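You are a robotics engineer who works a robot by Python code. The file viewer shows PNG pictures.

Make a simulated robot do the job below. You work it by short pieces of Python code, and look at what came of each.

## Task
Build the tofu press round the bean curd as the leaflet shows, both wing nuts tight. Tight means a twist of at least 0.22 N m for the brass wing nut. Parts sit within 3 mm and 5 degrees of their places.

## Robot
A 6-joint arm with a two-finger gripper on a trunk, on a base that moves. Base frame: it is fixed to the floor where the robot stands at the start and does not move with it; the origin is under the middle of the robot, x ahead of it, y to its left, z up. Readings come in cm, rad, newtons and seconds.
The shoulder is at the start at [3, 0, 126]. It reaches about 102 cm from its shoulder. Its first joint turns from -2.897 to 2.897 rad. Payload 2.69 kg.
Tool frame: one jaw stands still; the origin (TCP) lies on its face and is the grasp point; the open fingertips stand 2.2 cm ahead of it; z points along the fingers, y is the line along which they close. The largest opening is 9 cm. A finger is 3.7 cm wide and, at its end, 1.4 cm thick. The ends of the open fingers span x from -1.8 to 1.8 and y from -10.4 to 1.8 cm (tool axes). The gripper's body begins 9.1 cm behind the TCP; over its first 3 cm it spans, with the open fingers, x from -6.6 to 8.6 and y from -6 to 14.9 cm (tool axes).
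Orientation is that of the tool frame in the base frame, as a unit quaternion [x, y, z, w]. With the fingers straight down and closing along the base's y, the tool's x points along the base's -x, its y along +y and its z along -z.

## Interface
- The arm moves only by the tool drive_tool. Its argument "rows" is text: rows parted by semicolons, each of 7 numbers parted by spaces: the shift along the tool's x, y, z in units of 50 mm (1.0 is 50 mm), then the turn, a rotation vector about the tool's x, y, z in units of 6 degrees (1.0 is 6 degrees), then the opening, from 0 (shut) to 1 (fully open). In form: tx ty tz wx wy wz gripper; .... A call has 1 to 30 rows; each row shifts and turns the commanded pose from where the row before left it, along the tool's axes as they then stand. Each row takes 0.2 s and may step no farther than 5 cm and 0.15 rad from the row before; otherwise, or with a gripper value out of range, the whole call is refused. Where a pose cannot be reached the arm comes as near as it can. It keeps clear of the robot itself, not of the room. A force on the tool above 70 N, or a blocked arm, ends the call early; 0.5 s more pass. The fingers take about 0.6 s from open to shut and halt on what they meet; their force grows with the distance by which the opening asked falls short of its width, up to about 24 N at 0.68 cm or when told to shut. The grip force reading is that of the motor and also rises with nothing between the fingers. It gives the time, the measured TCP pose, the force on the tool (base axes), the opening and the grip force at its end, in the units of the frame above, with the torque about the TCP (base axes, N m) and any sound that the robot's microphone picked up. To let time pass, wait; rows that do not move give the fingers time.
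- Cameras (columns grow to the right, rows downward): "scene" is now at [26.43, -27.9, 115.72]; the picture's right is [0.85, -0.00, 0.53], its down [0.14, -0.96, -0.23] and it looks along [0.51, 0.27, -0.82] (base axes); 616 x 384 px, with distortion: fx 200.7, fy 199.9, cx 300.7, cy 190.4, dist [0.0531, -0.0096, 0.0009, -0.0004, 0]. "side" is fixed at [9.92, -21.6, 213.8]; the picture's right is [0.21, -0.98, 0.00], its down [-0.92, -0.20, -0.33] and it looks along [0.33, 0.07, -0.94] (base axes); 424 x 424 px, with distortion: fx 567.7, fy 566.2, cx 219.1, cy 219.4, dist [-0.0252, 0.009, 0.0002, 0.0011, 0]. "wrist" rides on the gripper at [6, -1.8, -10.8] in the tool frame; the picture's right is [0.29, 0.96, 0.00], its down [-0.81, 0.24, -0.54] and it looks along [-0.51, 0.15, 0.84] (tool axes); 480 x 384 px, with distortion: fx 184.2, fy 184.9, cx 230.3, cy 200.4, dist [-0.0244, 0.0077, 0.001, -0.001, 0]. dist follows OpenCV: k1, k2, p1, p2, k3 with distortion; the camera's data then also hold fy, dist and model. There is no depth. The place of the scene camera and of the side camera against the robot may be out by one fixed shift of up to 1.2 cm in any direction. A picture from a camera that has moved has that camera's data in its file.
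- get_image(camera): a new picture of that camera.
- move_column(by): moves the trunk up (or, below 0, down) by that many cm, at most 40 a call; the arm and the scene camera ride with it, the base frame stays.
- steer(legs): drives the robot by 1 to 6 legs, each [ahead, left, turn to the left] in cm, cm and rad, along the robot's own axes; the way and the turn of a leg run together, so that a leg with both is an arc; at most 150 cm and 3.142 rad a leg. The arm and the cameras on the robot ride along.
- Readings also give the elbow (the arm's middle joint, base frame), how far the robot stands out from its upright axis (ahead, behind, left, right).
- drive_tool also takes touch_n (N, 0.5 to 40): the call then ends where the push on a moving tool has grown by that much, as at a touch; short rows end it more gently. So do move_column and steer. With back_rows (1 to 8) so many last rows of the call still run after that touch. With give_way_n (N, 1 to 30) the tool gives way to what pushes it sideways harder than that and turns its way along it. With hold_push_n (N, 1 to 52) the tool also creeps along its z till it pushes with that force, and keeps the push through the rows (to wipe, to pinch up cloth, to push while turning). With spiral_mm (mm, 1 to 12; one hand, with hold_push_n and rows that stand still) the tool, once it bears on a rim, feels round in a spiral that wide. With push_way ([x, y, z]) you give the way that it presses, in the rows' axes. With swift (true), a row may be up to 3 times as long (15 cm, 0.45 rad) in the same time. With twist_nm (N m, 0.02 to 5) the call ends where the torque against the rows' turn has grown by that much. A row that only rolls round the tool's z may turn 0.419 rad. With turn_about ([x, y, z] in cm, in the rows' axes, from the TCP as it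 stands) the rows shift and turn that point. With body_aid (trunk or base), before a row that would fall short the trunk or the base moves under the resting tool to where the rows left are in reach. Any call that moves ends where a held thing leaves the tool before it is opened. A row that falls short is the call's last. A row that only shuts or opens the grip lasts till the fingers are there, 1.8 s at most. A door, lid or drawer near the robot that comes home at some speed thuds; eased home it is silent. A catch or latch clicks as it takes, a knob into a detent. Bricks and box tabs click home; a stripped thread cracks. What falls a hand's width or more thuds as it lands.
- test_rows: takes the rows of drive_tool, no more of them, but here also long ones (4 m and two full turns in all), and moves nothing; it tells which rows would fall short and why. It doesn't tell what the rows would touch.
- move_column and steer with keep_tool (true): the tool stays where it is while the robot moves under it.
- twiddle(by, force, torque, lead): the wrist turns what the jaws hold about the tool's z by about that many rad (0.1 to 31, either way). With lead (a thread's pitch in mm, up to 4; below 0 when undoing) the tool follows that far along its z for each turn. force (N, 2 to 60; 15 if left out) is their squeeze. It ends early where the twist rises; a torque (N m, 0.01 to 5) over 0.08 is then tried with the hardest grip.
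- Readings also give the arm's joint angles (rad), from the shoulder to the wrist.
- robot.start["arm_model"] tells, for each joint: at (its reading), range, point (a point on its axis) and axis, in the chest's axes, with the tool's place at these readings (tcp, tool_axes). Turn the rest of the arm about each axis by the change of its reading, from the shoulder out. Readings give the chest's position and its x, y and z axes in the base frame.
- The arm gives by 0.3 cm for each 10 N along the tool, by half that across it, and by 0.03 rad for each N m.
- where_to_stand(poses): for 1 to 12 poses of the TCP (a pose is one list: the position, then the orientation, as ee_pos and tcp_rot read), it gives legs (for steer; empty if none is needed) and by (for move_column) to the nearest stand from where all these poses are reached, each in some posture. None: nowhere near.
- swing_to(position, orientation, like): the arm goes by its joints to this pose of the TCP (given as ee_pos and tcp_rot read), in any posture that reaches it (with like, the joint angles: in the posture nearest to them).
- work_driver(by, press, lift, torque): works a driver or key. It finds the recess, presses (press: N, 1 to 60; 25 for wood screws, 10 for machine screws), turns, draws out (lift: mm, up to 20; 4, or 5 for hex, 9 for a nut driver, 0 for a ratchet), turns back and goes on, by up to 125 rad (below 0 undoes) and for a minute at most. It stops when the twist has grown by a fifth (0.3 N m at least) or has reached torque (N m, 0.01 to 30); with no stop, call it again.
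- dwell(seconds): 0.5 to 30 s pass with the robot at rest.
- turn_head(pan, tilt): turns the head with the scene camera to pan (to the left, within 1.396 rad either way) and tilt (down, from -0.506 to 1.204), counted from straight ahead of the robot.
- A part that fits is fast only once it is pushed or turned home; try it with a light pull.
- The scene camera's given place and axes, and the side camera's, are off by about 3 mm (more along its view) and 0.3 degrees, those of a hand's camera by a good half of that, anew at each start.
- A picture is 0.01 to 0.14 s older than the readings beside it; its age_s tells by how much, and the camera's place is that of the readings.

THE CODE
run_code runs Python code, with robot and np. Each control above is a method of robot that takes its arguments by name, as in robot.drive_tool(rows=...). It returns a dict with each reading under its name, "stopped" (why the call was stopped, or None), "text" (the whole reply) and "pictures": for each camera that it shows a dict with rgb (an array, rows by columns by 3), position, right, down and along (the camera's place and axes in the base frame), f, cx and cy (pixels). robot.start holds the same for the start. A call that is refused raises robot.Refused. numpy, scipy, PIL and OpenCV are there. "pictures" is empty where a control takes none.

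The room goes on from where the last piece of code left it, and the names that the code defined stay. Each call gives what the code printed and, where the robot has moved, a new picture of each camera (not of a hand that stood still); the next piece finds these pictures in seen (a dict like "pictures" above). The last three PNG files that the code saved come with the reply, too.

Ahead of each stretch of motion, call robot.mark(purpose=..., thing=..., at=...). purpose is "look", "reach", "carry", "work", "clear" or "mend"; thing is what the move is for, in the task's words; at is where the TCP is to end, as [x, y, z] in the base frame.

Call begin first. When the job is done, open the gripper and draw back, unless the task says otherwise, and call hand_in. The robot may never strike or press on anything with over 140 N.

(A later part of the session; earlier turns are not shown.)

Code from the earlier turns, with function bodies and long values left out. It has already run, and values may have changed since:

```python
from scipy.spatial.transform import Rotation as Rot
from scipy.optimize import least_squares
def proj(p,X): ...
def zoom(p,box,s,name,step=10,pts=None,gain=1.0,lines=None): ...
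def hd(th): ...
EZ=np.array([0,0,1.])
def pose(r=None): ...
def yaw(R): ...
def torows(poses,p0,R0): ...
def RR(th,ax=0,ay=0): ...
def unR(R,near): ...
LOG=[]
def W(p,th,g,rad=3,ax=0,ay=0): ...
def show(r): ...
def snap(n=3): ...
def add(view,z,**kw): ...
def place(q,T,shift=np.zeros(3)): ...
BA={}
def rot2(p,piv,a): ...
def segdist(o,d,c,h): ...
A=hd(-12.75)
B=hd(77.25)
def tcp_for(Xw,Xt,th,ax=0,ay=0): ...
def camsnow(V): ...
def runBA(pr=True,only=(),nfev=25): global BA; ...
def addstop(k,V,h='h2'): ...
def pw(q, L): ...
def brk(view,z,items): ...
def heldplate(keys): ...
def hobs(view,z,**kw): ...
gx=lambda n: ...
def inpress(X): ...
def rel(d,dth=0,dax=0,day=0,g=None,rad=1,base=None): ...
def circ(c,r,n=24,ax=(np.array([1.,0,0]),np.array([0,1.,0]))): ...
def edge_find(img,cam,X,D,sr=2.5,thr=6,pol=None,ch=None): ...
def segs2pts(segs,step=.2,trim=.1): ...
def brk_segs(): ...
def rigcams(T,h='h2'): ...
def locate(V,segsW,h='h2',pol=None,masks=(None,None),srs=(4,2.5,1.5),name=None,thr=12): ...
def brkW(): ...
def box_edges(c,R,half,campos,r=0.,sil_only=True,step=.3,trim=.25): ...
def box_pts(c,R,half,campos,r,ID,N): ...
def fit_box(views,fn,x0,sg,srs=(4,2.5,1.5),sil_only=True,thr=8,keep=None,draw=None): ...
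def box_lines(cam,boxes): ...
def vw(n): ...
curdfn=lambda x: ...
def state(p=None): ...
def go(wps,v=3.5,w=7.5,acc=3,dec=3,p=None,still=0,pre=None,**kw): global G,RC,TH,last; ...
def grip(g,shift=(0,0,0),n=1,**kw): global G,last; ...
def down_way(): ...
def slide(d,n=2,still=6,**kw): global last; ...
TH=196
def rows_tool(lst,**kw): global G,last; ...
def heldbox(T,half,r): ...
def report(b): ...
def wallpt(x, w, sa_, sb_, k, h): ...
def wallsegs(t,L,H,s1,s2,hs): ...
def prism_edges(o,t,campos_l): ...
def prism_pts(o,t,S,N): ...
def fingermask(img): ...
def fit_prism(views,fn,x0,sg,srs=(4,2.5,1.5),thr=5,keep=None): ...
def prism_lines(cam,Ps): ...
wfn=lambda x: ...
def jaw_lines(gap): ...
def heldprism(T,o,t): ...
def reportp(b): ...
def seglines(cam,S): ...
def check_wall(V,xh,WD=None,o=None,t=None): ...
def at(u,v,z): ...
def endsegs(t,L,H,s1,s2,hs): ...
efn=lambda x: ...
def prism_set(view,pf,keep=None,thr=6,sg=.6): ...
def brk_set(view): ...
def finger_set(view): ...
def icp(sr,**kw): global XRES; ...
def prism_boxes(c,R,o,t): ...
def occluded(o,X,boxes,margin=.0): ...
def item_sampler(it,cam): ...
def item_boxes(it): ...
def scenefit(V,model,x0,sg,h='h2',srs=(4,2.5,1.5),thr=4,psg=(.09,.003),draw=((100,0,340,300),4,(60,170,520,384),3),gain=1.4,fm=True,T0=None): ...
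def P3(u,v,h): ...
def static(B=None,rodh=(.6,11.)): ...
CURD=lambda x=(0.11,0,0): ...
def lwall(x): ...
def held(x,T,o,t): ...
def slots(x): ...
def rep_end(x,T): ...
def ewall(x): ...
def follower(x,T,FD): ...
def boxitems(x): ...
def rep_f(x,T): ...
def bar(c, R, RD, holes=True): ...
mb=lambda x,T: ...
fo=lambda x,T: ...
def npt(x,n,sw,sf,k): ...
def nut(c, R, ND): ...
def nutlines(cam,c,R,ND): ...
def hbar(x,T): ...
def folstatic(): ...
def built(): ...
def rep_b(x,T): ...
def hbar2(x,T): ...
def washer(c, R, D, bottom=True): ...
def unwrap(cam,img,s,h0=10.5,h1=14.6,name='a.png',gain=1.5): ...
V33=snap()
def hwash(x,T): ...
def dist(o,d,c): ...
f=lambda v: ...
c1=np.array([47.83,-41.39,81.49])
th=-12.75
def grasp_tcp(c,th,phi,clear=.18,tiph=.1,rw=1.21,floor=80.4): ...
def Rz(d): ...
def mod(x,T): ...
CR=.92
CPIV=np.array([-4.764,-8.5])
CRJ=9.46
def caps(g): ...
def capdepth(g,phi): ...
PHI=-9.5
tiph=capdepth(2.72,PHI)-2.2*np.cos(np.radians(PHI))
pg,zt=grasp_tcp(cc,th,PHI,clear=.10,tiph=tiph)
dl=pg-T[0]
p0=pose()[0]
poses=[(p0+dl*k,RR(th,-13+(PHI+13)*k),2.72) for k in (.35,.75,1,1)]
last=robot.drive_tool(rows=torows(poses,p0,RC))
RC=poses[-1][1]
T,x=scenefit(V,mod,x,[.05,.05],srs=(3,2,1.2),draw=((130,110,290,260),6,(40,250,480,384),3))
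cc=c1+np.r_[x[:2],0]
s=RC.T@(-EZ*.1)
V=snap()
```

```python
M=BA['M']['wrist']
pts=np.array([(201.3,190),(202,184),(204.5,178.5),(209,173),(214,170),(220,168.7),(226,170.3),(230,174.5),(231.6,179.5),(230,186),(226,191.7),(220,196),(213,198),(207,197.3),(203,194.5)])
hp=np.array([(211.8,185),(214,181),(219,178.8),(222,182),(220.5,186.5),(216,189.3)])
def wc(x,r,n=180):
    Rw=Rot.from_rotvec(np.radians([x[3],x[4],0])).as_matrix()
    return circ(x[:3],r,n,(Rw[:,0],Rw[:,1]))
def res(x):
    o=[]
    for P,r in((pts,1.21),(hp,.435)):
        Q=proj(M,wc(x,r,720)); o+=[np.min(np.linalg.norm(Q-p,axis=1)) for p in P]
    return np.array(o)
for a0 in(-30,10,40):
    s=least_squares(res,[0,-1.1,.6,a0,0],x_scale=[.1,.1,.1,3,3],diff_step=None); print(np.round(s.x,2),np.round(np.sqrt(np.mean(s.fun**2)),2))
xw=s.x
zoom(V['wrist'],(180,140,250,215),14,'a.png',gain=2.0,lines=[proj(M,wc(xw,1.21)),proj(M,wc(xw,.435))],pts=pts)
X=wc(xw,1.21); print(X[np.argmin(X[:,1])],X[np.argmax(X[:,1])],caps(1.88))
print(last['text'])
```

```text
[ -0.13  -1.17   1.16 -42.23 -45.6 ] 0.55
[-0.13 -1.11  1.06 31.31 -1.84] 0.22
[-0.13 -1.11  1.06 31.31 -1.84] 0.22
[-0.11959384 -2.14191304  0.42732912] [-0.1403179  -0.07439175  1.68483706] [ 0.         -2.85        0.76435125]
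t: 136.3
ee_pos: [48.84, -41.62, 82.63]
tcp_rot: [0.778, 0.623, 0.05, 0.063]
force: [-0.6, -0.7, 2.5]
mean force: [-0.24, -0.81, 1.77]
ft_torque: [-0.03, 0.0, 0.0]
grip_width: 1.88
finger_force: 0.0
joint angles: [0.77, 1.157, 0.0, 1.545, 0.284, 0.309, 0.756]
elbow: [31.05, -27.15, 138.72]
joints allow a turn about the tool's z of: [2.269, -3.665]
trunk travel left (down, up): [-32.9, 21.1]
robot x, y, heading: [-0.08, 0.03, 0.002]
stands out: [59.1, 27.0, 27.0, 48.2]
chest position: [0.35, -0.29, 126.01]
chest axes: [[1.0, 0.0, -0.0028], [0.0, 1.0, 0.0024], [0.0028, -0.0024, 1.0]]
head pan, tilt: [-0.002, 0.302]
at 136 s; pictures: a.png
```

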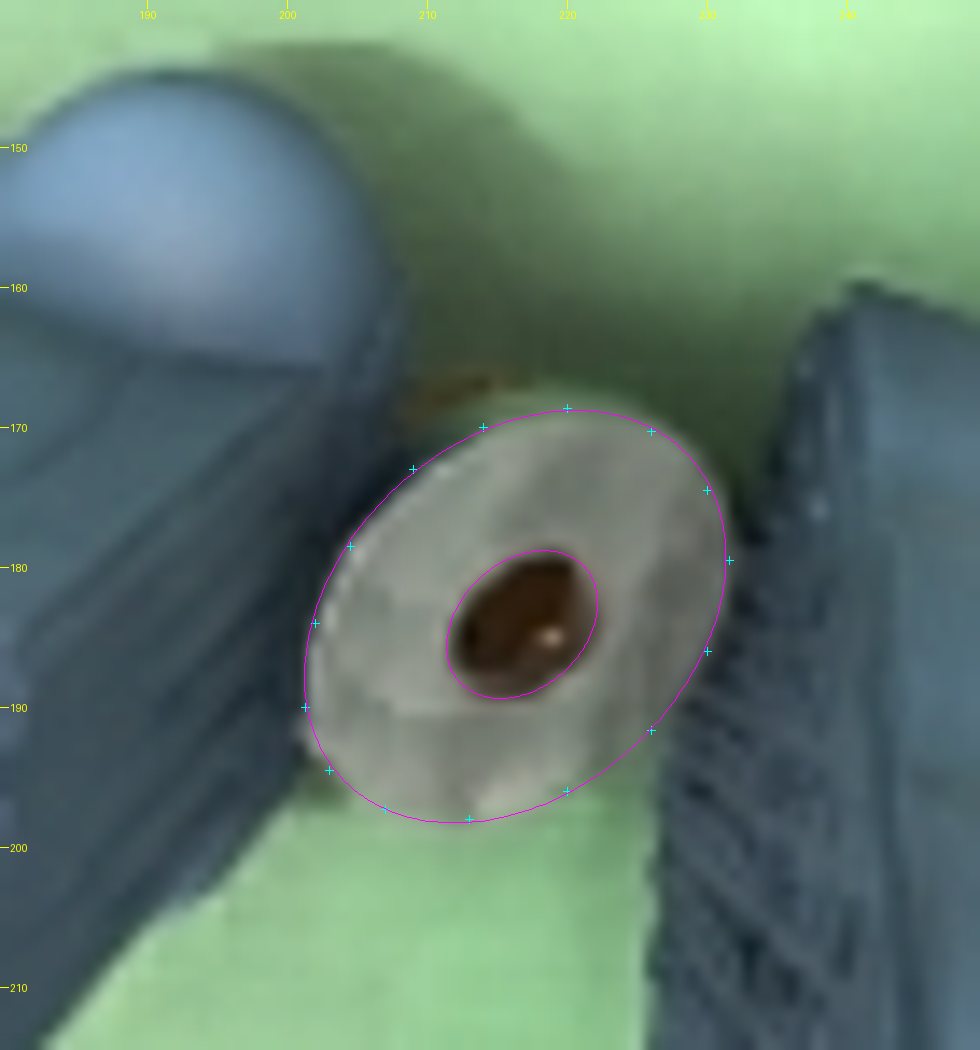

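```python
for r_ in LOG:
    print(r_['t'],np.round(r_['ee_pos'],1),'w',r_['grip_width'],'ff',r_['finger_force'],'F',r_['force'],list(r_['pictures'].keys()))
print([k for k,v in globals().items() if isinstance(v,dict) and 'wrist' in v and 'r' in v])
q=robot.get_image(camera='wrist'); print(q['text'])
V2=V
```

```text
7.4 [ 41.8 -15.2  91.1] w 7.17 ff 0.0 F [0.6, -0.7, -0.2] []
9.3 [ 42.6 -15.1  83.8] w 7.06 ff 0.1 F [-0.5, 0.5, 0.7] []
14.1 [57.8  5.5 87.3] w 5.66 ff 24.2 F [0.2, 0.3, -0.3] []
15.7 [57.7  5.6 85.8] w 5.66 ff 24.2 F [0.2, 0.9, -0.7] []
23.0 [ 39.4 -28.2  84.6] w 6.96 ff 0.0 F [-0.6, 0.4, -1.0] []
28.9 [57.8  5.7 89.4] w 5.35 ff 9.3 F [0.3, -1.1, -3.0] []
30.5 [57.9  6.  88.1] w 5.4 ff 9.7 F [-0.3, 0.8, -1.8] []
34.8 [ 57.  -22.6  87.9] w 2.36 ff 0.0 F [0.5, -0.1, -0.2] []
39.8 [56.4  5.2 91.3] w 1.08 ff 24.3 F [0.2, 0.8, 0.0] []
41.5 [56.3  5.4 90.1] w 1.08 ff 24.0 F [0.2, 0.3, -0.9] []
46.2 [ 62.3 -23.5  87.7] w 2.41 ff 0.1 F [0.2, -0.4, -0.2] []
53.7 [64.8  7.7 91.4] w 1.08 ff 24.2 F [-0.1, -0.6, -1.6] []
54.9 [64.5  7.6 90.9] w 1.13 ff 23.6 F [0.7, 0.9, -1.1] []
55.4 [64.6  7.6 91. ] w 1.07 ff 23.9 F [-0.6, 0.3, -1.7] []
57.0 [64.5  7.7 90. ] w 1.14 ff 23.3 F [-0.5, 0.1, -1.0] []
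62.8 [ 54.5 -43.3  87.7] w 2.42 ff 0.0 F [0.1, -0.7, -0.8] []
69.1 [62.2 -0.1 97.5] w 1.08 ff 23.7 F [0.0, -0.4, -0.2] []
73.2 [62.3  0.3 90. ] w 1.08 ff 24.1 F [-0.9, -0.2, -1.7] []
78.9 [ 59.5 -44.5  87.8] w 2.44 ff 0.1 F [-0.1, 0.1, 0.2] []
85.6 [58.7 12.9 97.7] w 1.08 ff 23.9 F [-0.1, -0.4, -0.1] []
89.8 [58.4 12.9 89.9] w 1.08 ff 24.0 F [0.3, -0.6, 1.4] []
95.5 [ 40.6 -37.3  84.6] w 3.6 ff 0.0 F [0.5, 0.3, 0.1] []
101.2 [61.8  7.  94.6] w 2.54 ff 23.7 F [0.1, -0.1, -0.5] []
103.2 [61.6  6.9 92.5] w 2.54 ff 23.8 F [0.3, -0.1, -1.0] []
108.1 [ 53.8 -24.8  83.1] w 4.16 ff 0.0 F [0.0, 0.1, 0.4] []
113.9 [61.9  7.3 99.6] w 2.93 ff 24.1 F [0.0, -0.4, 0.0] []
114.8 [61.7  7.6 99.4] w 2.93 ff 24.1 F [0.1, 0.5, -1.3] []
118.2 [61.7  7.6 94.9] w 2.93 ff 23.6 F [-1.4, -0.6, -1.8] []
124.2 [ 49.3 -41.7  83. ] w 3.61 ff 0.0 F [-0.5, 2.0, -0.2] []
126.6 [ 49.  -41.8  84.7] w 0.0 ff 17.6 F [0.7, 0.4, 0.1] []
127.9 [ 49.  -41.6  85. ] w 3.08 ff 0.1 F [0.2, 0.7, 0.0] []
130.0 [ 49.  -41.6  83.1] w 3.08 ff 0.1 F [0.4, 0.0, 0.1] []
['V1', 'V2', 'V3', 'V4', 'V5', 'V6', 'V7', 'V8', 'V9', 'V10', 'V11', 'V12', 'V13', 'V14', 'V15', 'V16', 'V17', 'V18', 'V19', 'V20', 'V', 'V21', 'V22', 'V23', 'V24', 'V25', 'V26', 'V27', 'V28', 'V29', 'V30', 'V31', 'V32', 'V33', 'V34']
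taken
at 136 s; pictures: none, as the robot has not moved
```

```python
VT=V
for k in ['V%d'%i for i in range(1,35)]:
    v=globals()[k]; print(k,v['r']['t'],v['r']['grip_width'],end=' | ')
zoom(VT['wrist'],(150,130,250,235),10,'a.png',gain=2.6)
zoom(V33['wrist'],(120,120,250,240),8,'b.png',gain=2.6)
zoom(VT['scene'],(250,290,390,384),8,'c.png',gain=2.6)
```

```text
V1 7.4 7.17 | V2 136.3 1.88 | V3 10.5 5.66 | V4 14.1 5.66 | V5 15.7 5.66 | V6 17.4 5.66 | V7 23.0 6.96 | V8 24.3 5.42 | V9 28.9 5.35 | V10 30.5 5.4 | V11 34.8 2.36 | V12 36.0 1.12 | V13 39.8 1.08 | V14 41.5 1.08 | V15 46.2 2.41 | V16 53.7 1.08 | V17 54.9 1.13 | V18 55.4 1.07 | V19 57.0 1.14 | V20 62.8 2.42 | V21 69.1 1.08 | V22 73.2 1.08 | V23 78.9 2.44 | V24 85.6 1.08 | V25 89.8 1.08 | V26 95.5 3.6 | V27 101.2 2.54 | V28 103.2 2.54 | V29 108.1 4.16 | V30 113.9 2.93 | V31 114.8 2.93 | V32 118.2 2.93 | V33 124.2 3.61 | V34 125.5 0.0 |
at 136 s; pictures: a.png, b.png, c.png
```

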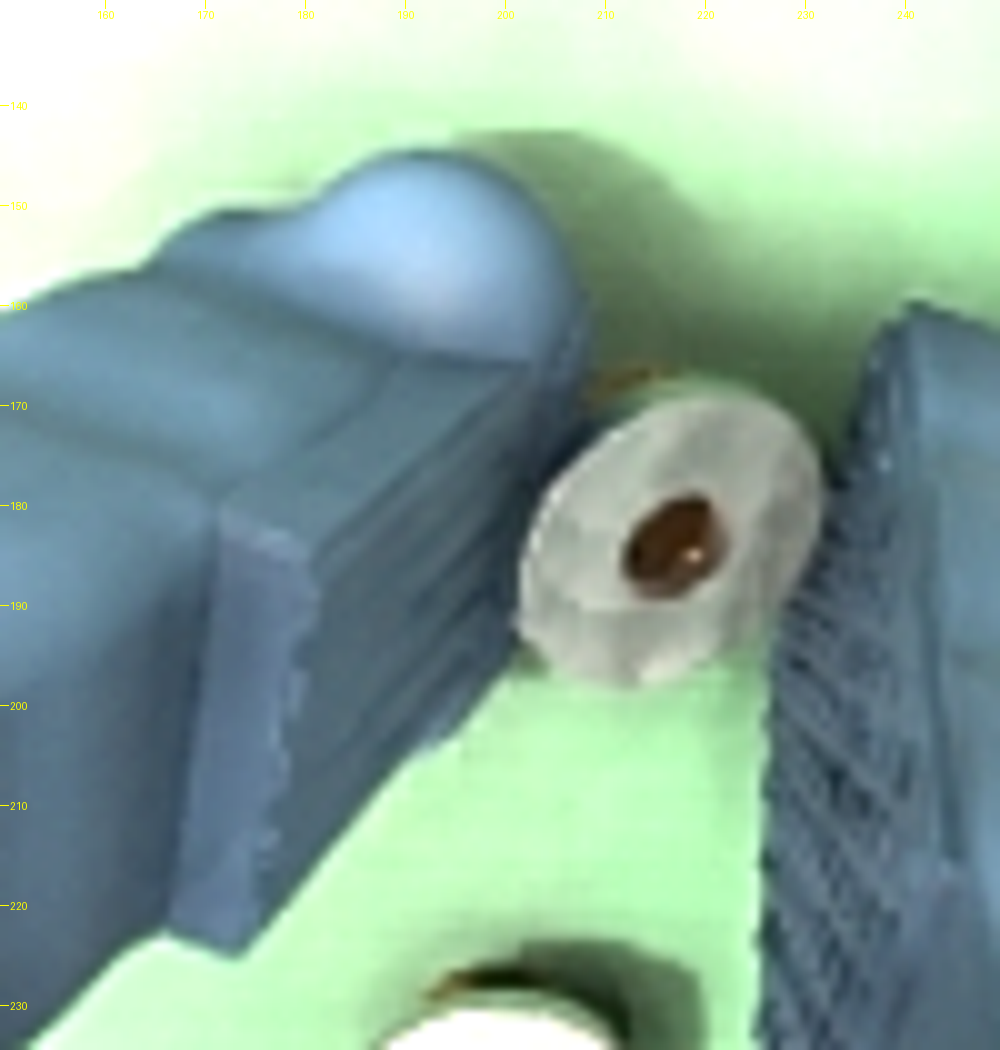

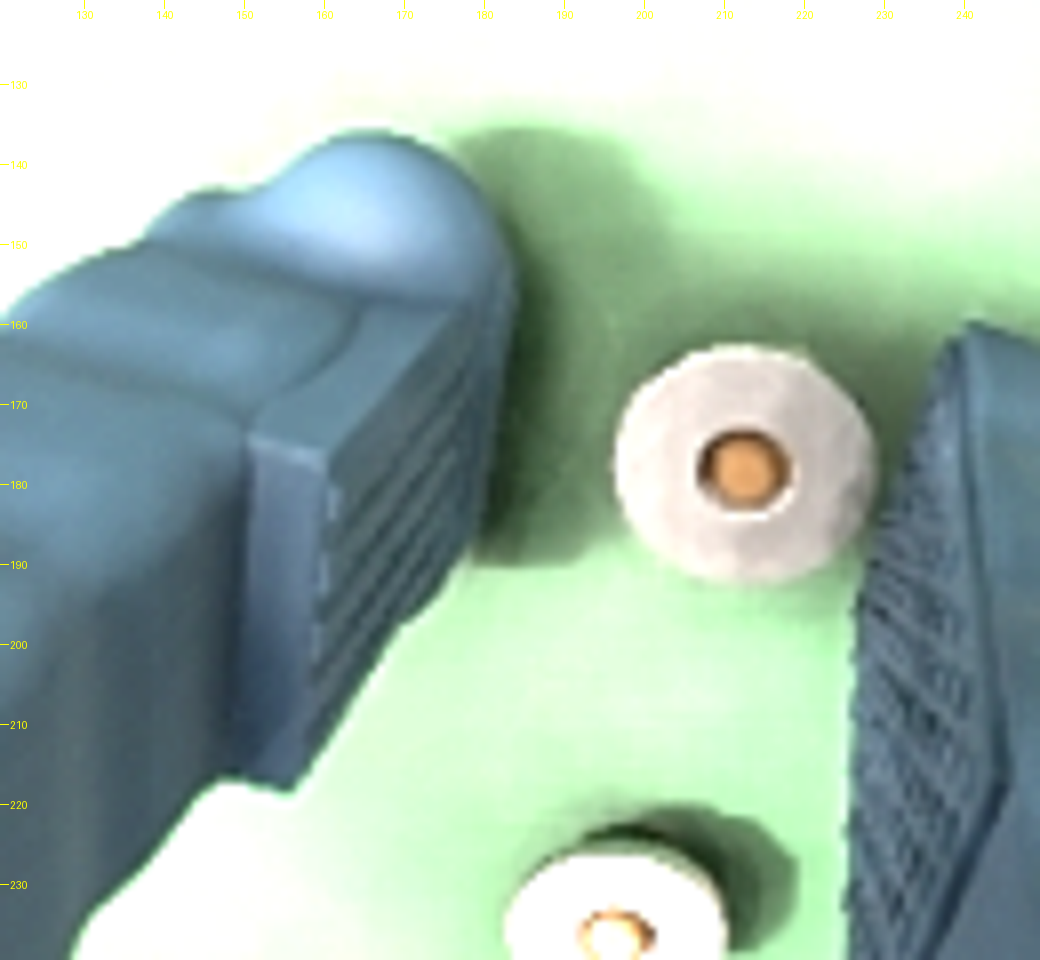

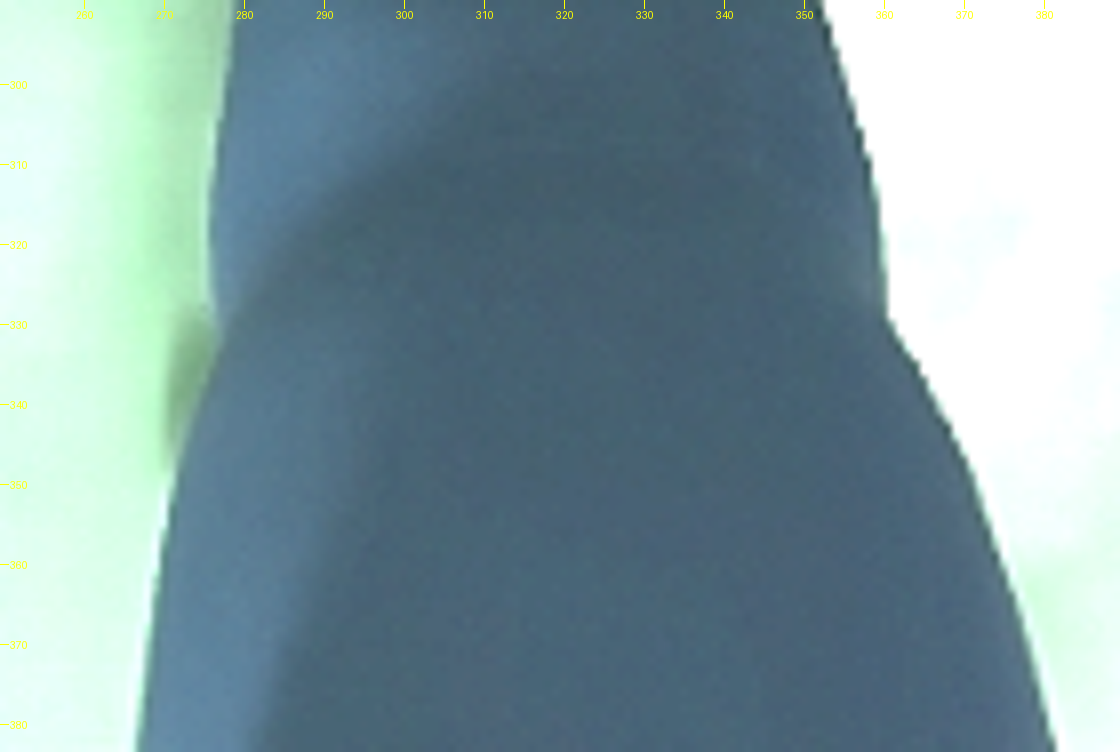

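```python
p0=pose()[0]; piv=np.array([0,0,1.3]); Xp=p0+RC@piv
PHI=-5.2
def pz(phi,dz=0): return tcp_for(Xp+EZ*dz,piv,th,phi)
poses=[(pz(-7.5,.04),RR(th,-7.5),1.9),(pz(PHI,.05),RR(th,PHI),2.8),(pz(PHI,.05),RR(th,PHI),2.8)]
last=robot.drive_tool(rows=torows(poses,p0,RC)); RC=poses[-1][1]; G=2.8; show(last)
V=snap(); V36=V
zoom(V['wrist'],(150,130,250,235),10,'c.png',gain=2.2)
T,x=scenefit(V,mod,[0,0],[.05,.05],srs=(3,2,1.2),draw=((130,110,290,260),6,(40,250,480,384),3))
cc=c1+np.r_[x[:2],0]
print('washer in tool',T[1].T@(cc-T[0]), unR(T[1],TH),'tip h',(T[0]+T[1]@[0,0,2.2])[2]-80.4)
```

```text
t 137.1 pos [ 48.93 -41.45  82.77] ori [-12.68  -5.12   0.16] F [-1.2, -0.4, 1.9] T [0.01, 0.03, -0.01] w 2.77 ff 0.1 stopped None q [0.754, 1.173, 0.0, 1.487, 0.119, 0.405, 0.932]
  > joints allow a turn about the tool's z of: [2.094, -3.84]
pose d [ 0.044 -0.207  0.041  0.     0.    -0.   ] x [-0.047 -0.036] n 145 med 0.27
washer in tool [-0.04048295 -1.32545505  1.2077988 ] [-12.70007708  -5.10145526   0.17734577] tip h 0.21971772251495736
at 137 s; pictures: scene, wrist, side, c.png, a.png, b.png
```

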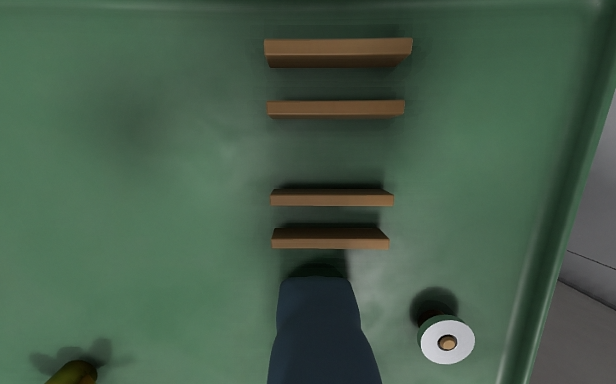

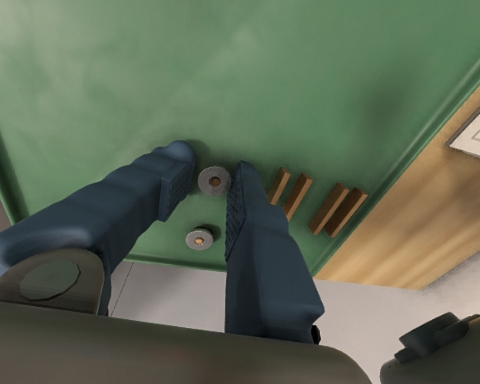

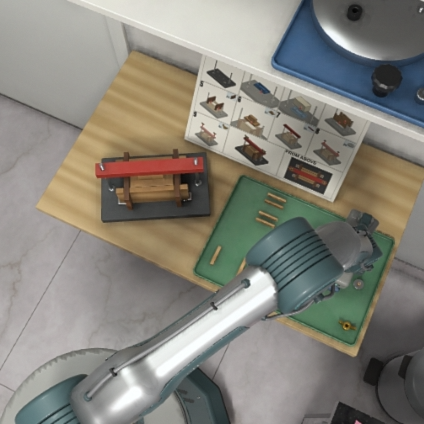

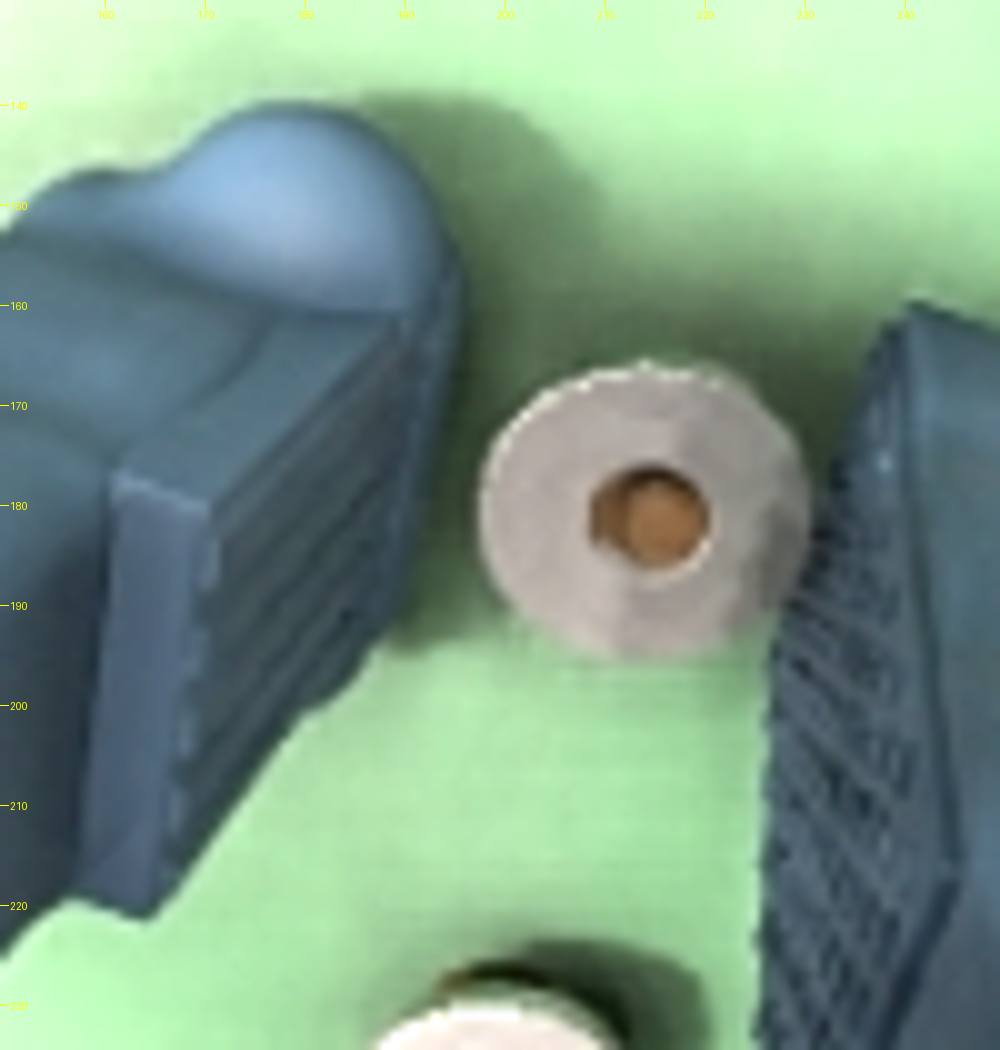

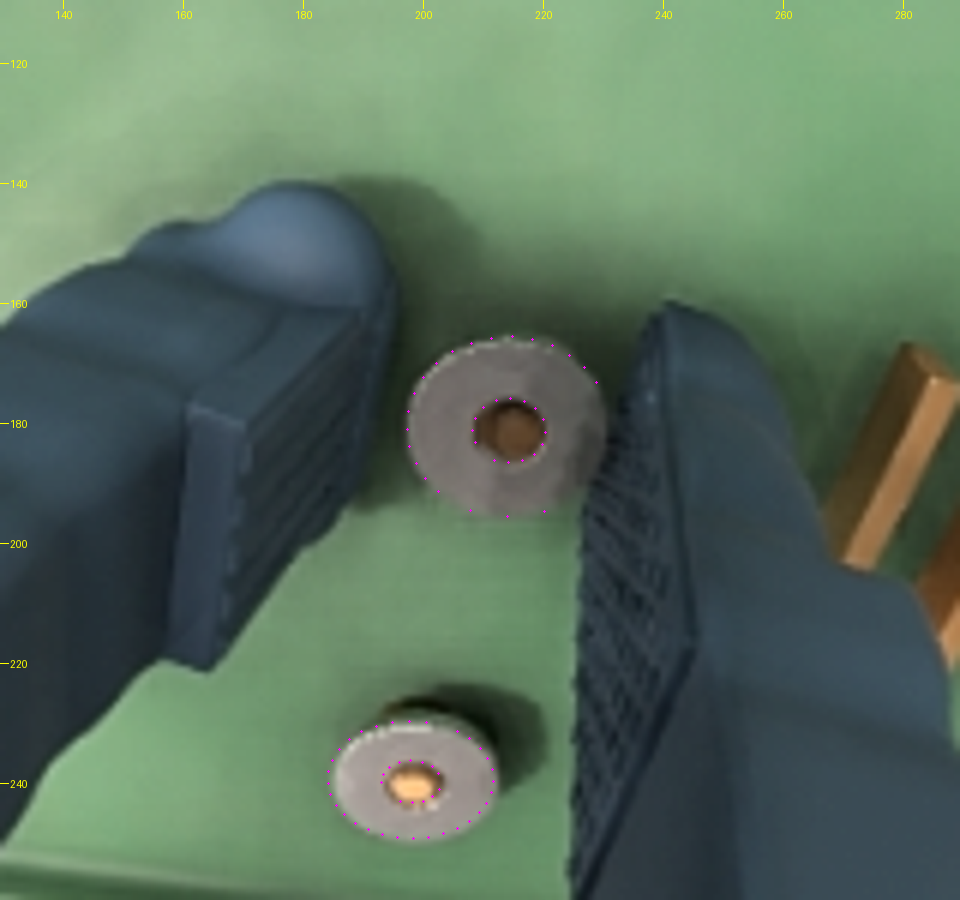

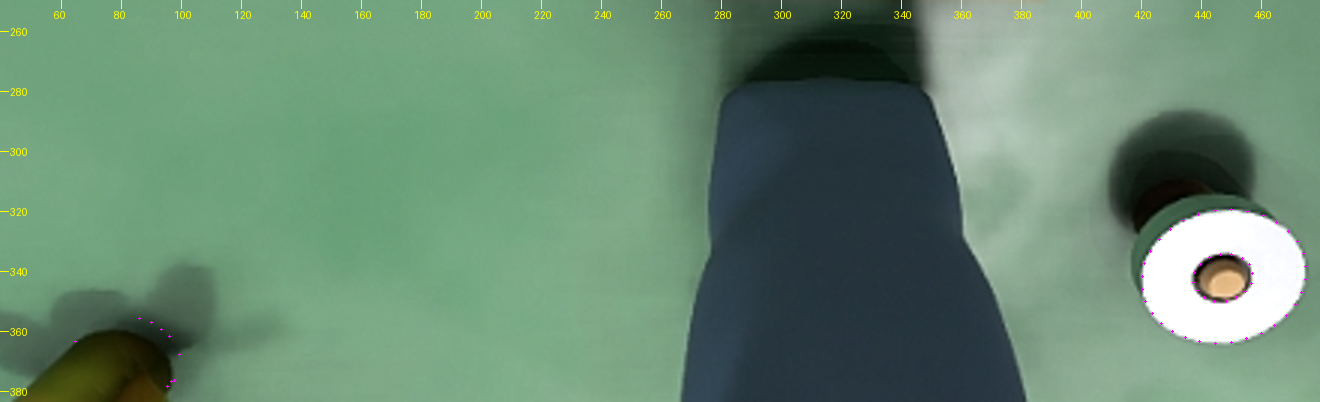

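```python
r=rows_tool([((0,0,0),2.22)])
V=snap(); V37=V
zoom(V['wrist'],(150,130,250,235),10,'c.png',gain=2.2)
def fitw(V,x0,name='a.png'):
    """washer in the tool frame from the wrist picture alone"""
    M=BA['M']['wrist']; img=V['wrist']['rgb']; x=np.array(x0,float)
    def pts(x,r,n):
        Rw=Rot.from_rotvec(np.radians([x[3],x[4],0])).as_matrix(); a=np.arange(n)*2*np.pi/n
        return x[:3]+r*(np.outer(np.cos(a),Rw[:,0])+np.outer(np.sin(a),Rw[:,1])),np.outer(-np.sin(a),Rw[:,0])+np.outer(np.cos(a),Rw[:,1])
    for sr in(3,2,1.2):
        F=[]
        for r_,n in((1.21,60),(.435,24)):
            X,D=pts(x,r_,n); q,nn,ok=edge_find(img,M,X,D,sr,3,None); F.append((r_,n,q[ok],nn[ok],ok))
        f=lambda x:np.concatenate([((proj(M,pts(x,r_,n)[0][ok])-q)*nn).sum(1) for r_,n,q,nn,ok in F]+[[(x[4]-x0[4])/10]])
        s=least_squares(f,x,loss='cauchy',f_scale=.3,x_scale=[.1,.1,.1,3,3]); x=s.x
    zoom(img,(180,145,245,210),14,name,gain=2.2,lines=[proj(M,wc(x,1.21)),proj(M,wc(x,.435))])
    print('washer',np.round(x,2),'n',len(s.fun),'med',np.round(np.median(np.abs(s.fun)),2)); return x
fitw(V36,[0,-1.3,1.2,5,0],'b.png'); xw=fitw(V37,[0,-1.26,1.2,5,0]); 
```

```text
t 137.6 pos [ 48.94 -41.44  82.77] ori [-12.84  -4.96   0.15] F [1.1, -1.3, 1.6] T [-0.05, 0.03, 0.02] w 2.3 ff 3.6 stopped None q [0.754, 1.175, 0.0, 1.485, 0.115, 0.407, 0.937]
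  > mean force: [-0.63, -0.54, 1.3]
  > joints allow a turn about the tool's z of: [2.094, -3.84]
washer [-0.07 -1.33  1.24  4.96 -0.82] n 81 med 0.1
washer [-0.06 -1.27  1.22  6.16 -1.3 ] n 81 med 0.19
at 138 s; pictures: scene, wrist, side, c.png, b.png, a.png
```

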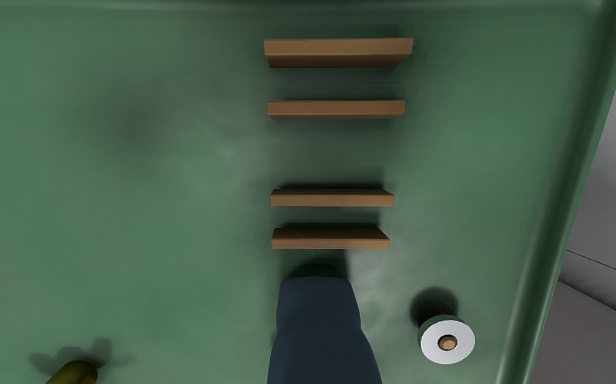

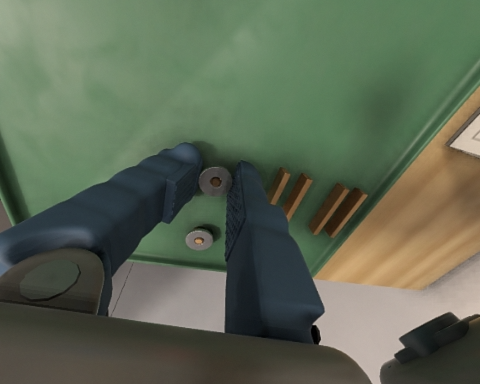

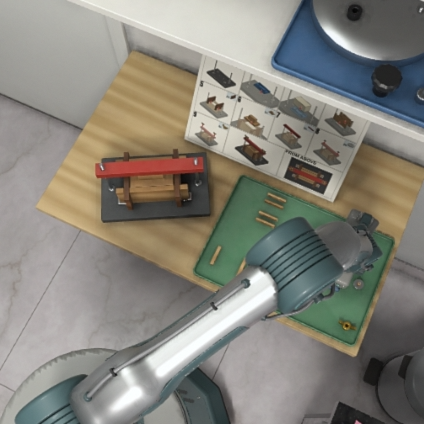

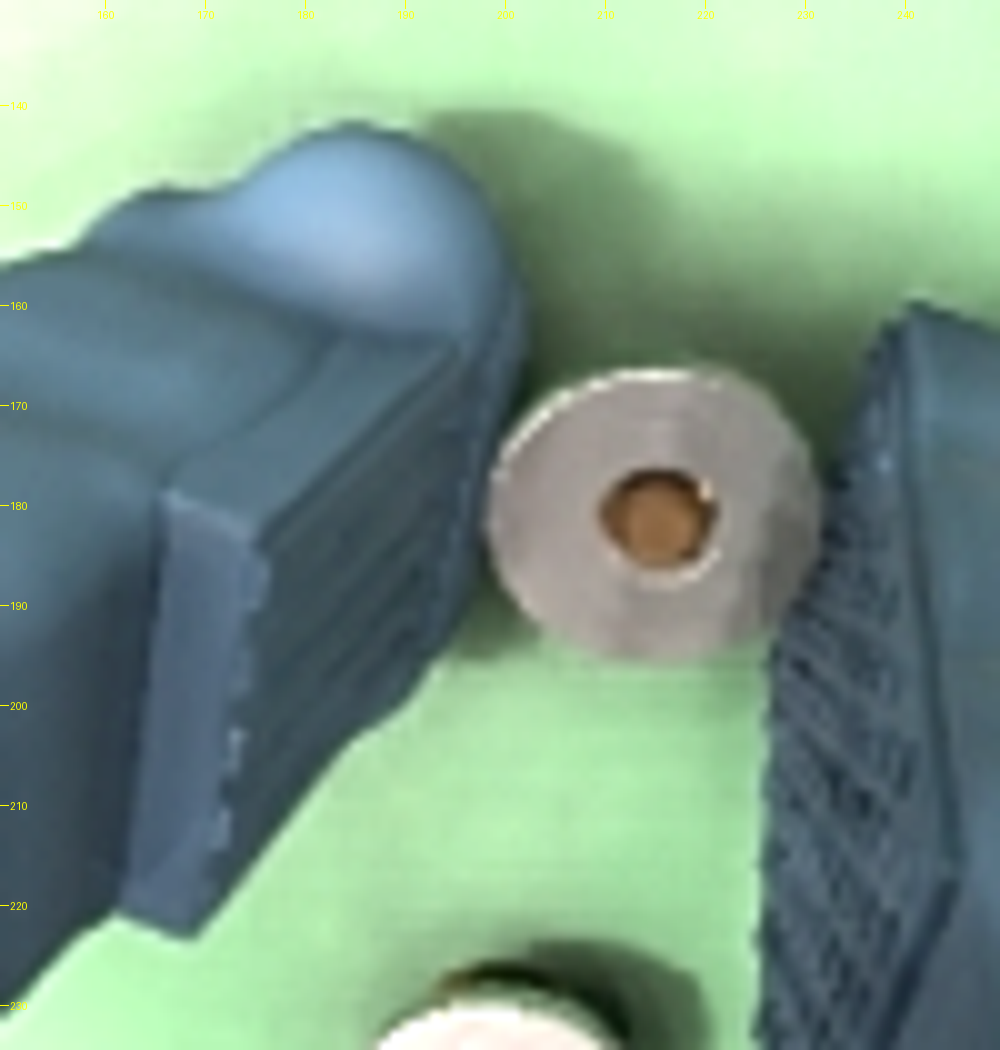

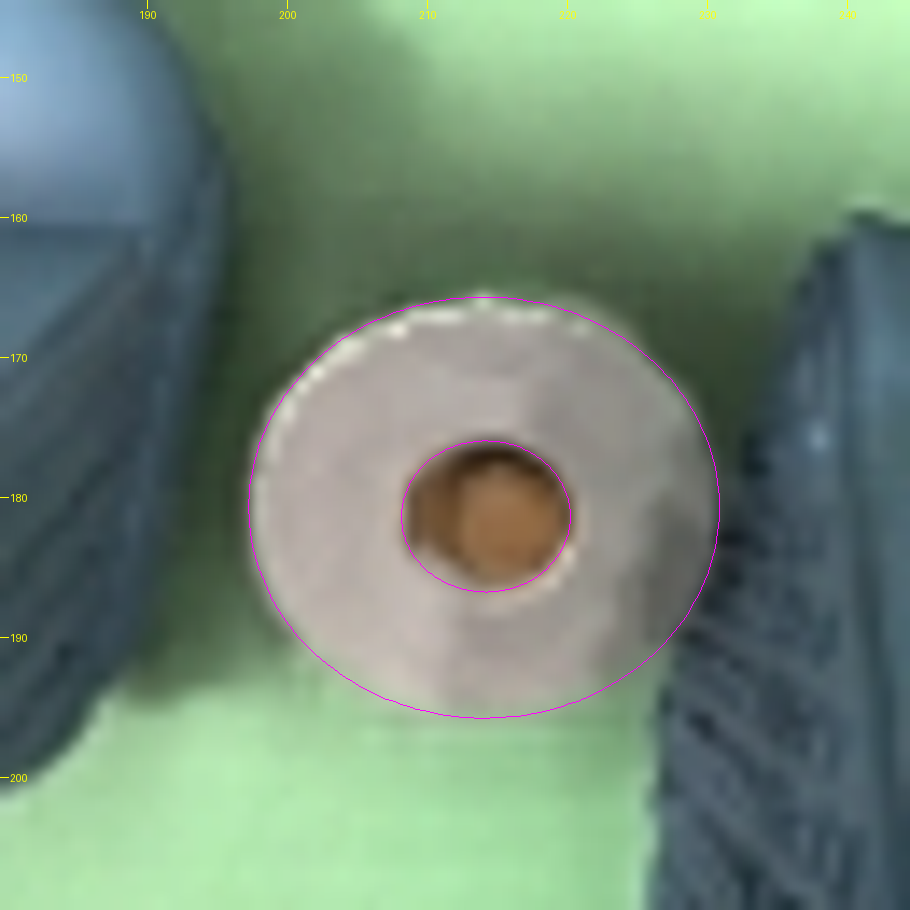

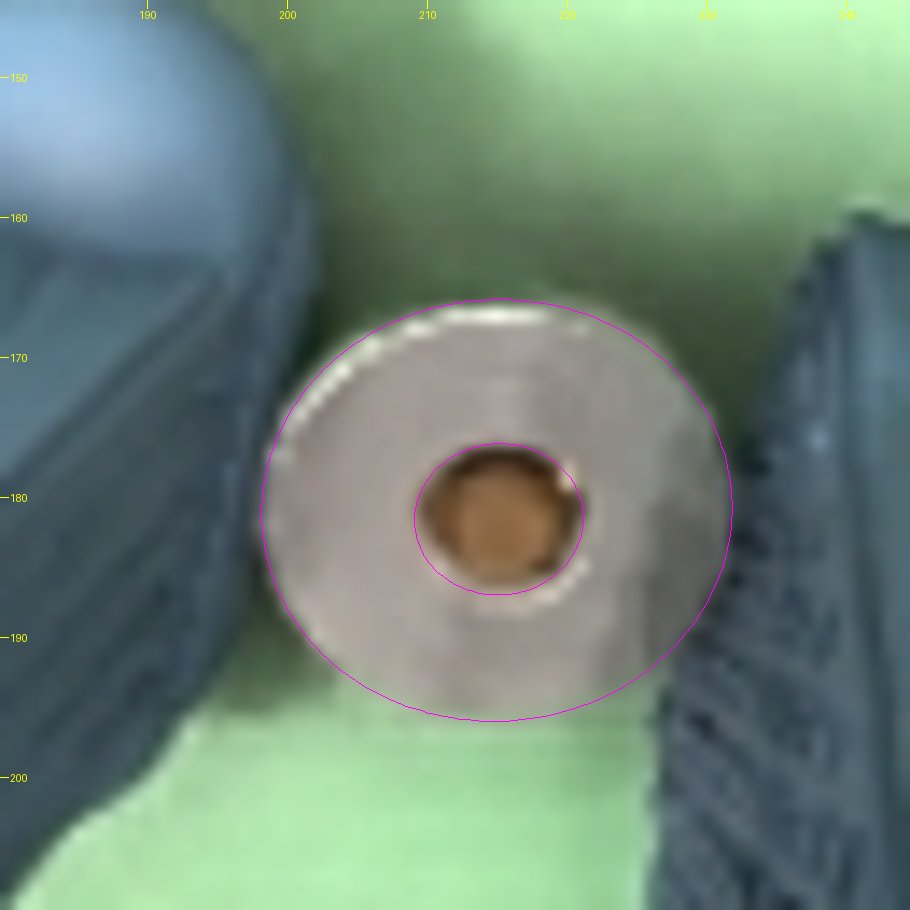

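```python
robot.mark(purpose="carry",thing="first washer",at=[float(v) for v in P3(0,10.77,13.6)])
r=slide(EZ*.25,n=1,still=1)
V=snap(); xw=fitw(V,xw,'b.png')
last=robot.dwell(seconds=5); show(last)
V=snap(); xw=fitw(V,xw,'a.png')
```

```text
t 138.2 pos [ 48.85 -41.48  82.99] ori [-12.68  -4.96   0.14] F [0.1, 1.0, -0.1] T [-0.03, -0.01, -0.01] w 2.3 ff 3.5 stopped None q [0.756, 1.169, 0.0, 1.491, 0.119, 0.407, 0.932]
  > joints allow a turn about the tool's z of: [2.094, -3.84]
washer [-0.04 -1.26  1.18  6.72 -1.16] n 78 med 0.17
t 143.2 pos [ 48.89 -41.48  83.  ] ori [-12.68  -4.96   0.14] F [0.2, 0.2, -0.2] T [0.01, -0.01, 0.01] w 2.3 ff 3.9 stopped None q [0.754, 1.169, 0.0, 1.491, 0.117, 0.407, 0.932]
  > mean force: [-0.04, 0.07, -0.09]
washer [-0.04 -1.26  1.19  6.51 -1.57] n 78 med 0.15
at 143 s; pictures: scene, wrist, side, b.png, a.png
```

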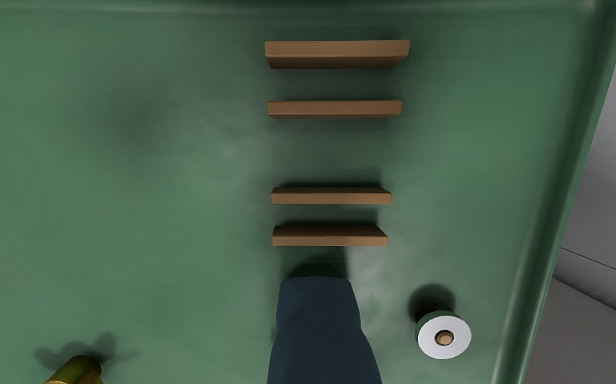

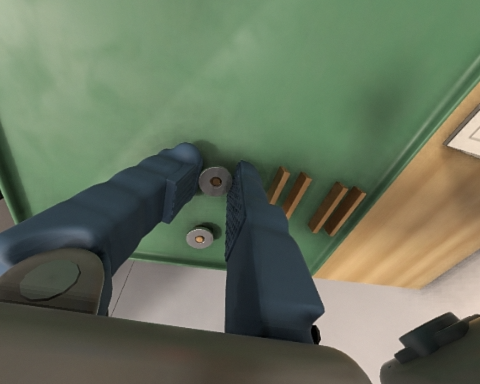

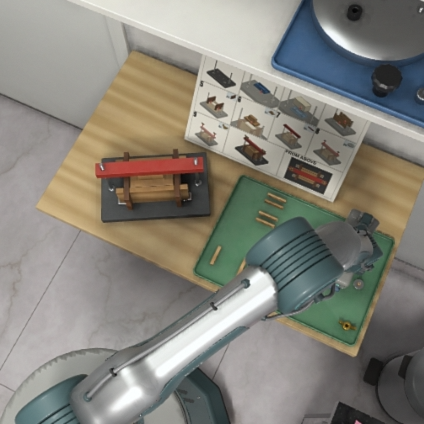

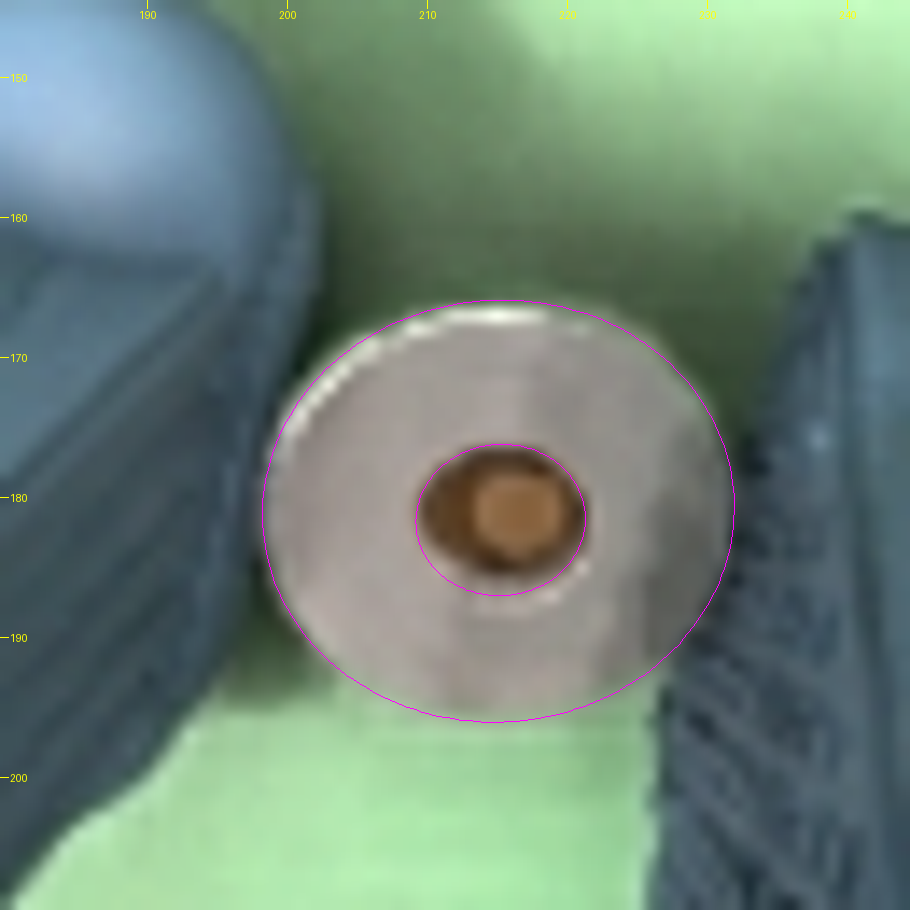

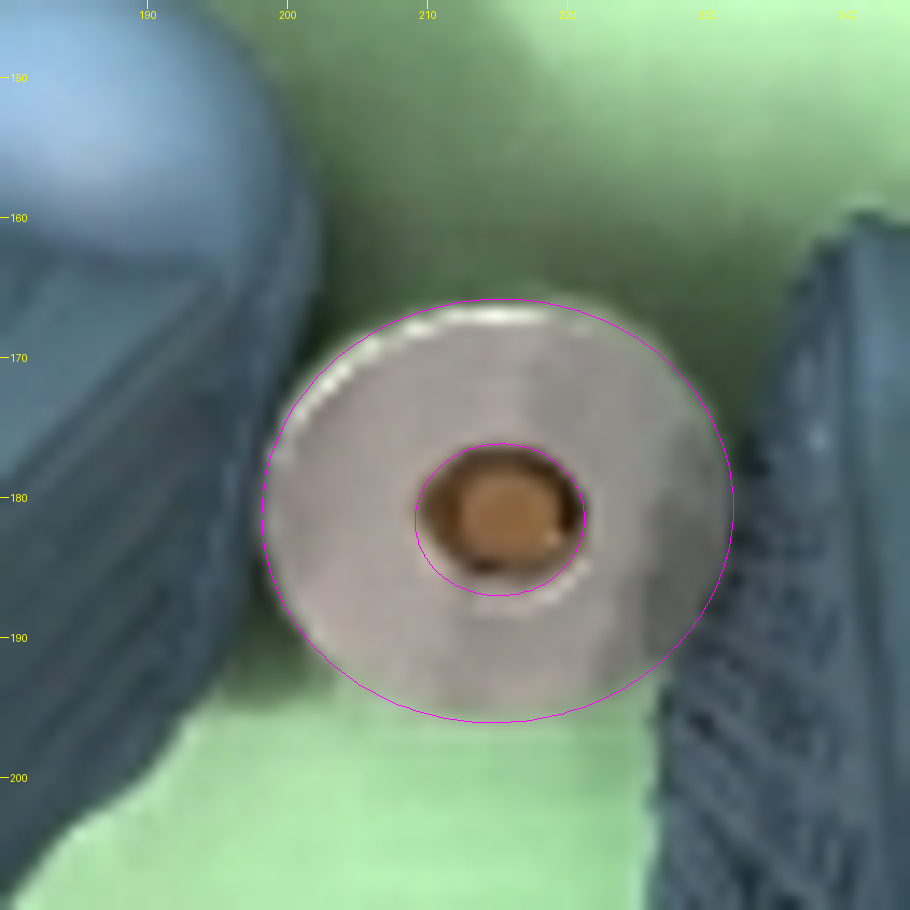

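```python
xw1=np.array([-0.04,-1.26,1.19,6.5,-1.0])
RODR=P3(0,-10.77,14.1); RODL=P3(0,10.77,14.1); print(RODR,RODL)
thp=16.22; AX,AY=-6.3,.5
ph_=tcp_for(RODR+EZ*(.3+1.6),xw1[:3],thp,AX,AY); print(ph_)
robot.mark(purpose="carry",thing="first washer",at=[float(v) for v in ph_-EZ*3.4])
p0=pose()[0]
r=go([W(p0+EZ*3.5,th,G,rad=2.0,ax=PHI),W(np.r_[(ph_-hd(70)*9)[:2],ph_[2]+.6],thp-4,G,rad=8,ax=AX,ay=AY),W(ph_,thp,G,ax=AX,ay=AY)],v=3.2,acc=1.0,dec=1.2)
V=snap(); V38=V
xw=fitw(V,xw1,'c.png')
zoom(V['wrist'],(100,0,340,300),4,'a.png',gain=1.5,step=20)
```

```text
[63.47039417 -3.85123717 96.81605002] [57.45268202 16.83109202 96.81605002]
[ 64.53942314  -3.51001649 100.03743017]
16 rows; aim [ 64.54  -3.51 100.04  16.22  -6.3    0.5    2.22]
t 147.5 pos [64.49 -3.52 99.83] ori [15.96 -6.1   0.29] F [0.9, 0.6, -0.2] T [-0.01, -0.01, -0.04] w 2.3 ff 4.1 stopped None q [0.075, 0.822, 0.0, 1.648, 0.079, 0.571, 1.152]
  > joints allow a turn about the tool's z of: [1.745, -4.014]
washer [-0.   -1.26  1.14  5.67 -0.5 ] n 61 med 0.17
at 148 s; pictures: scene, wrist, side, c.png, a.png
```

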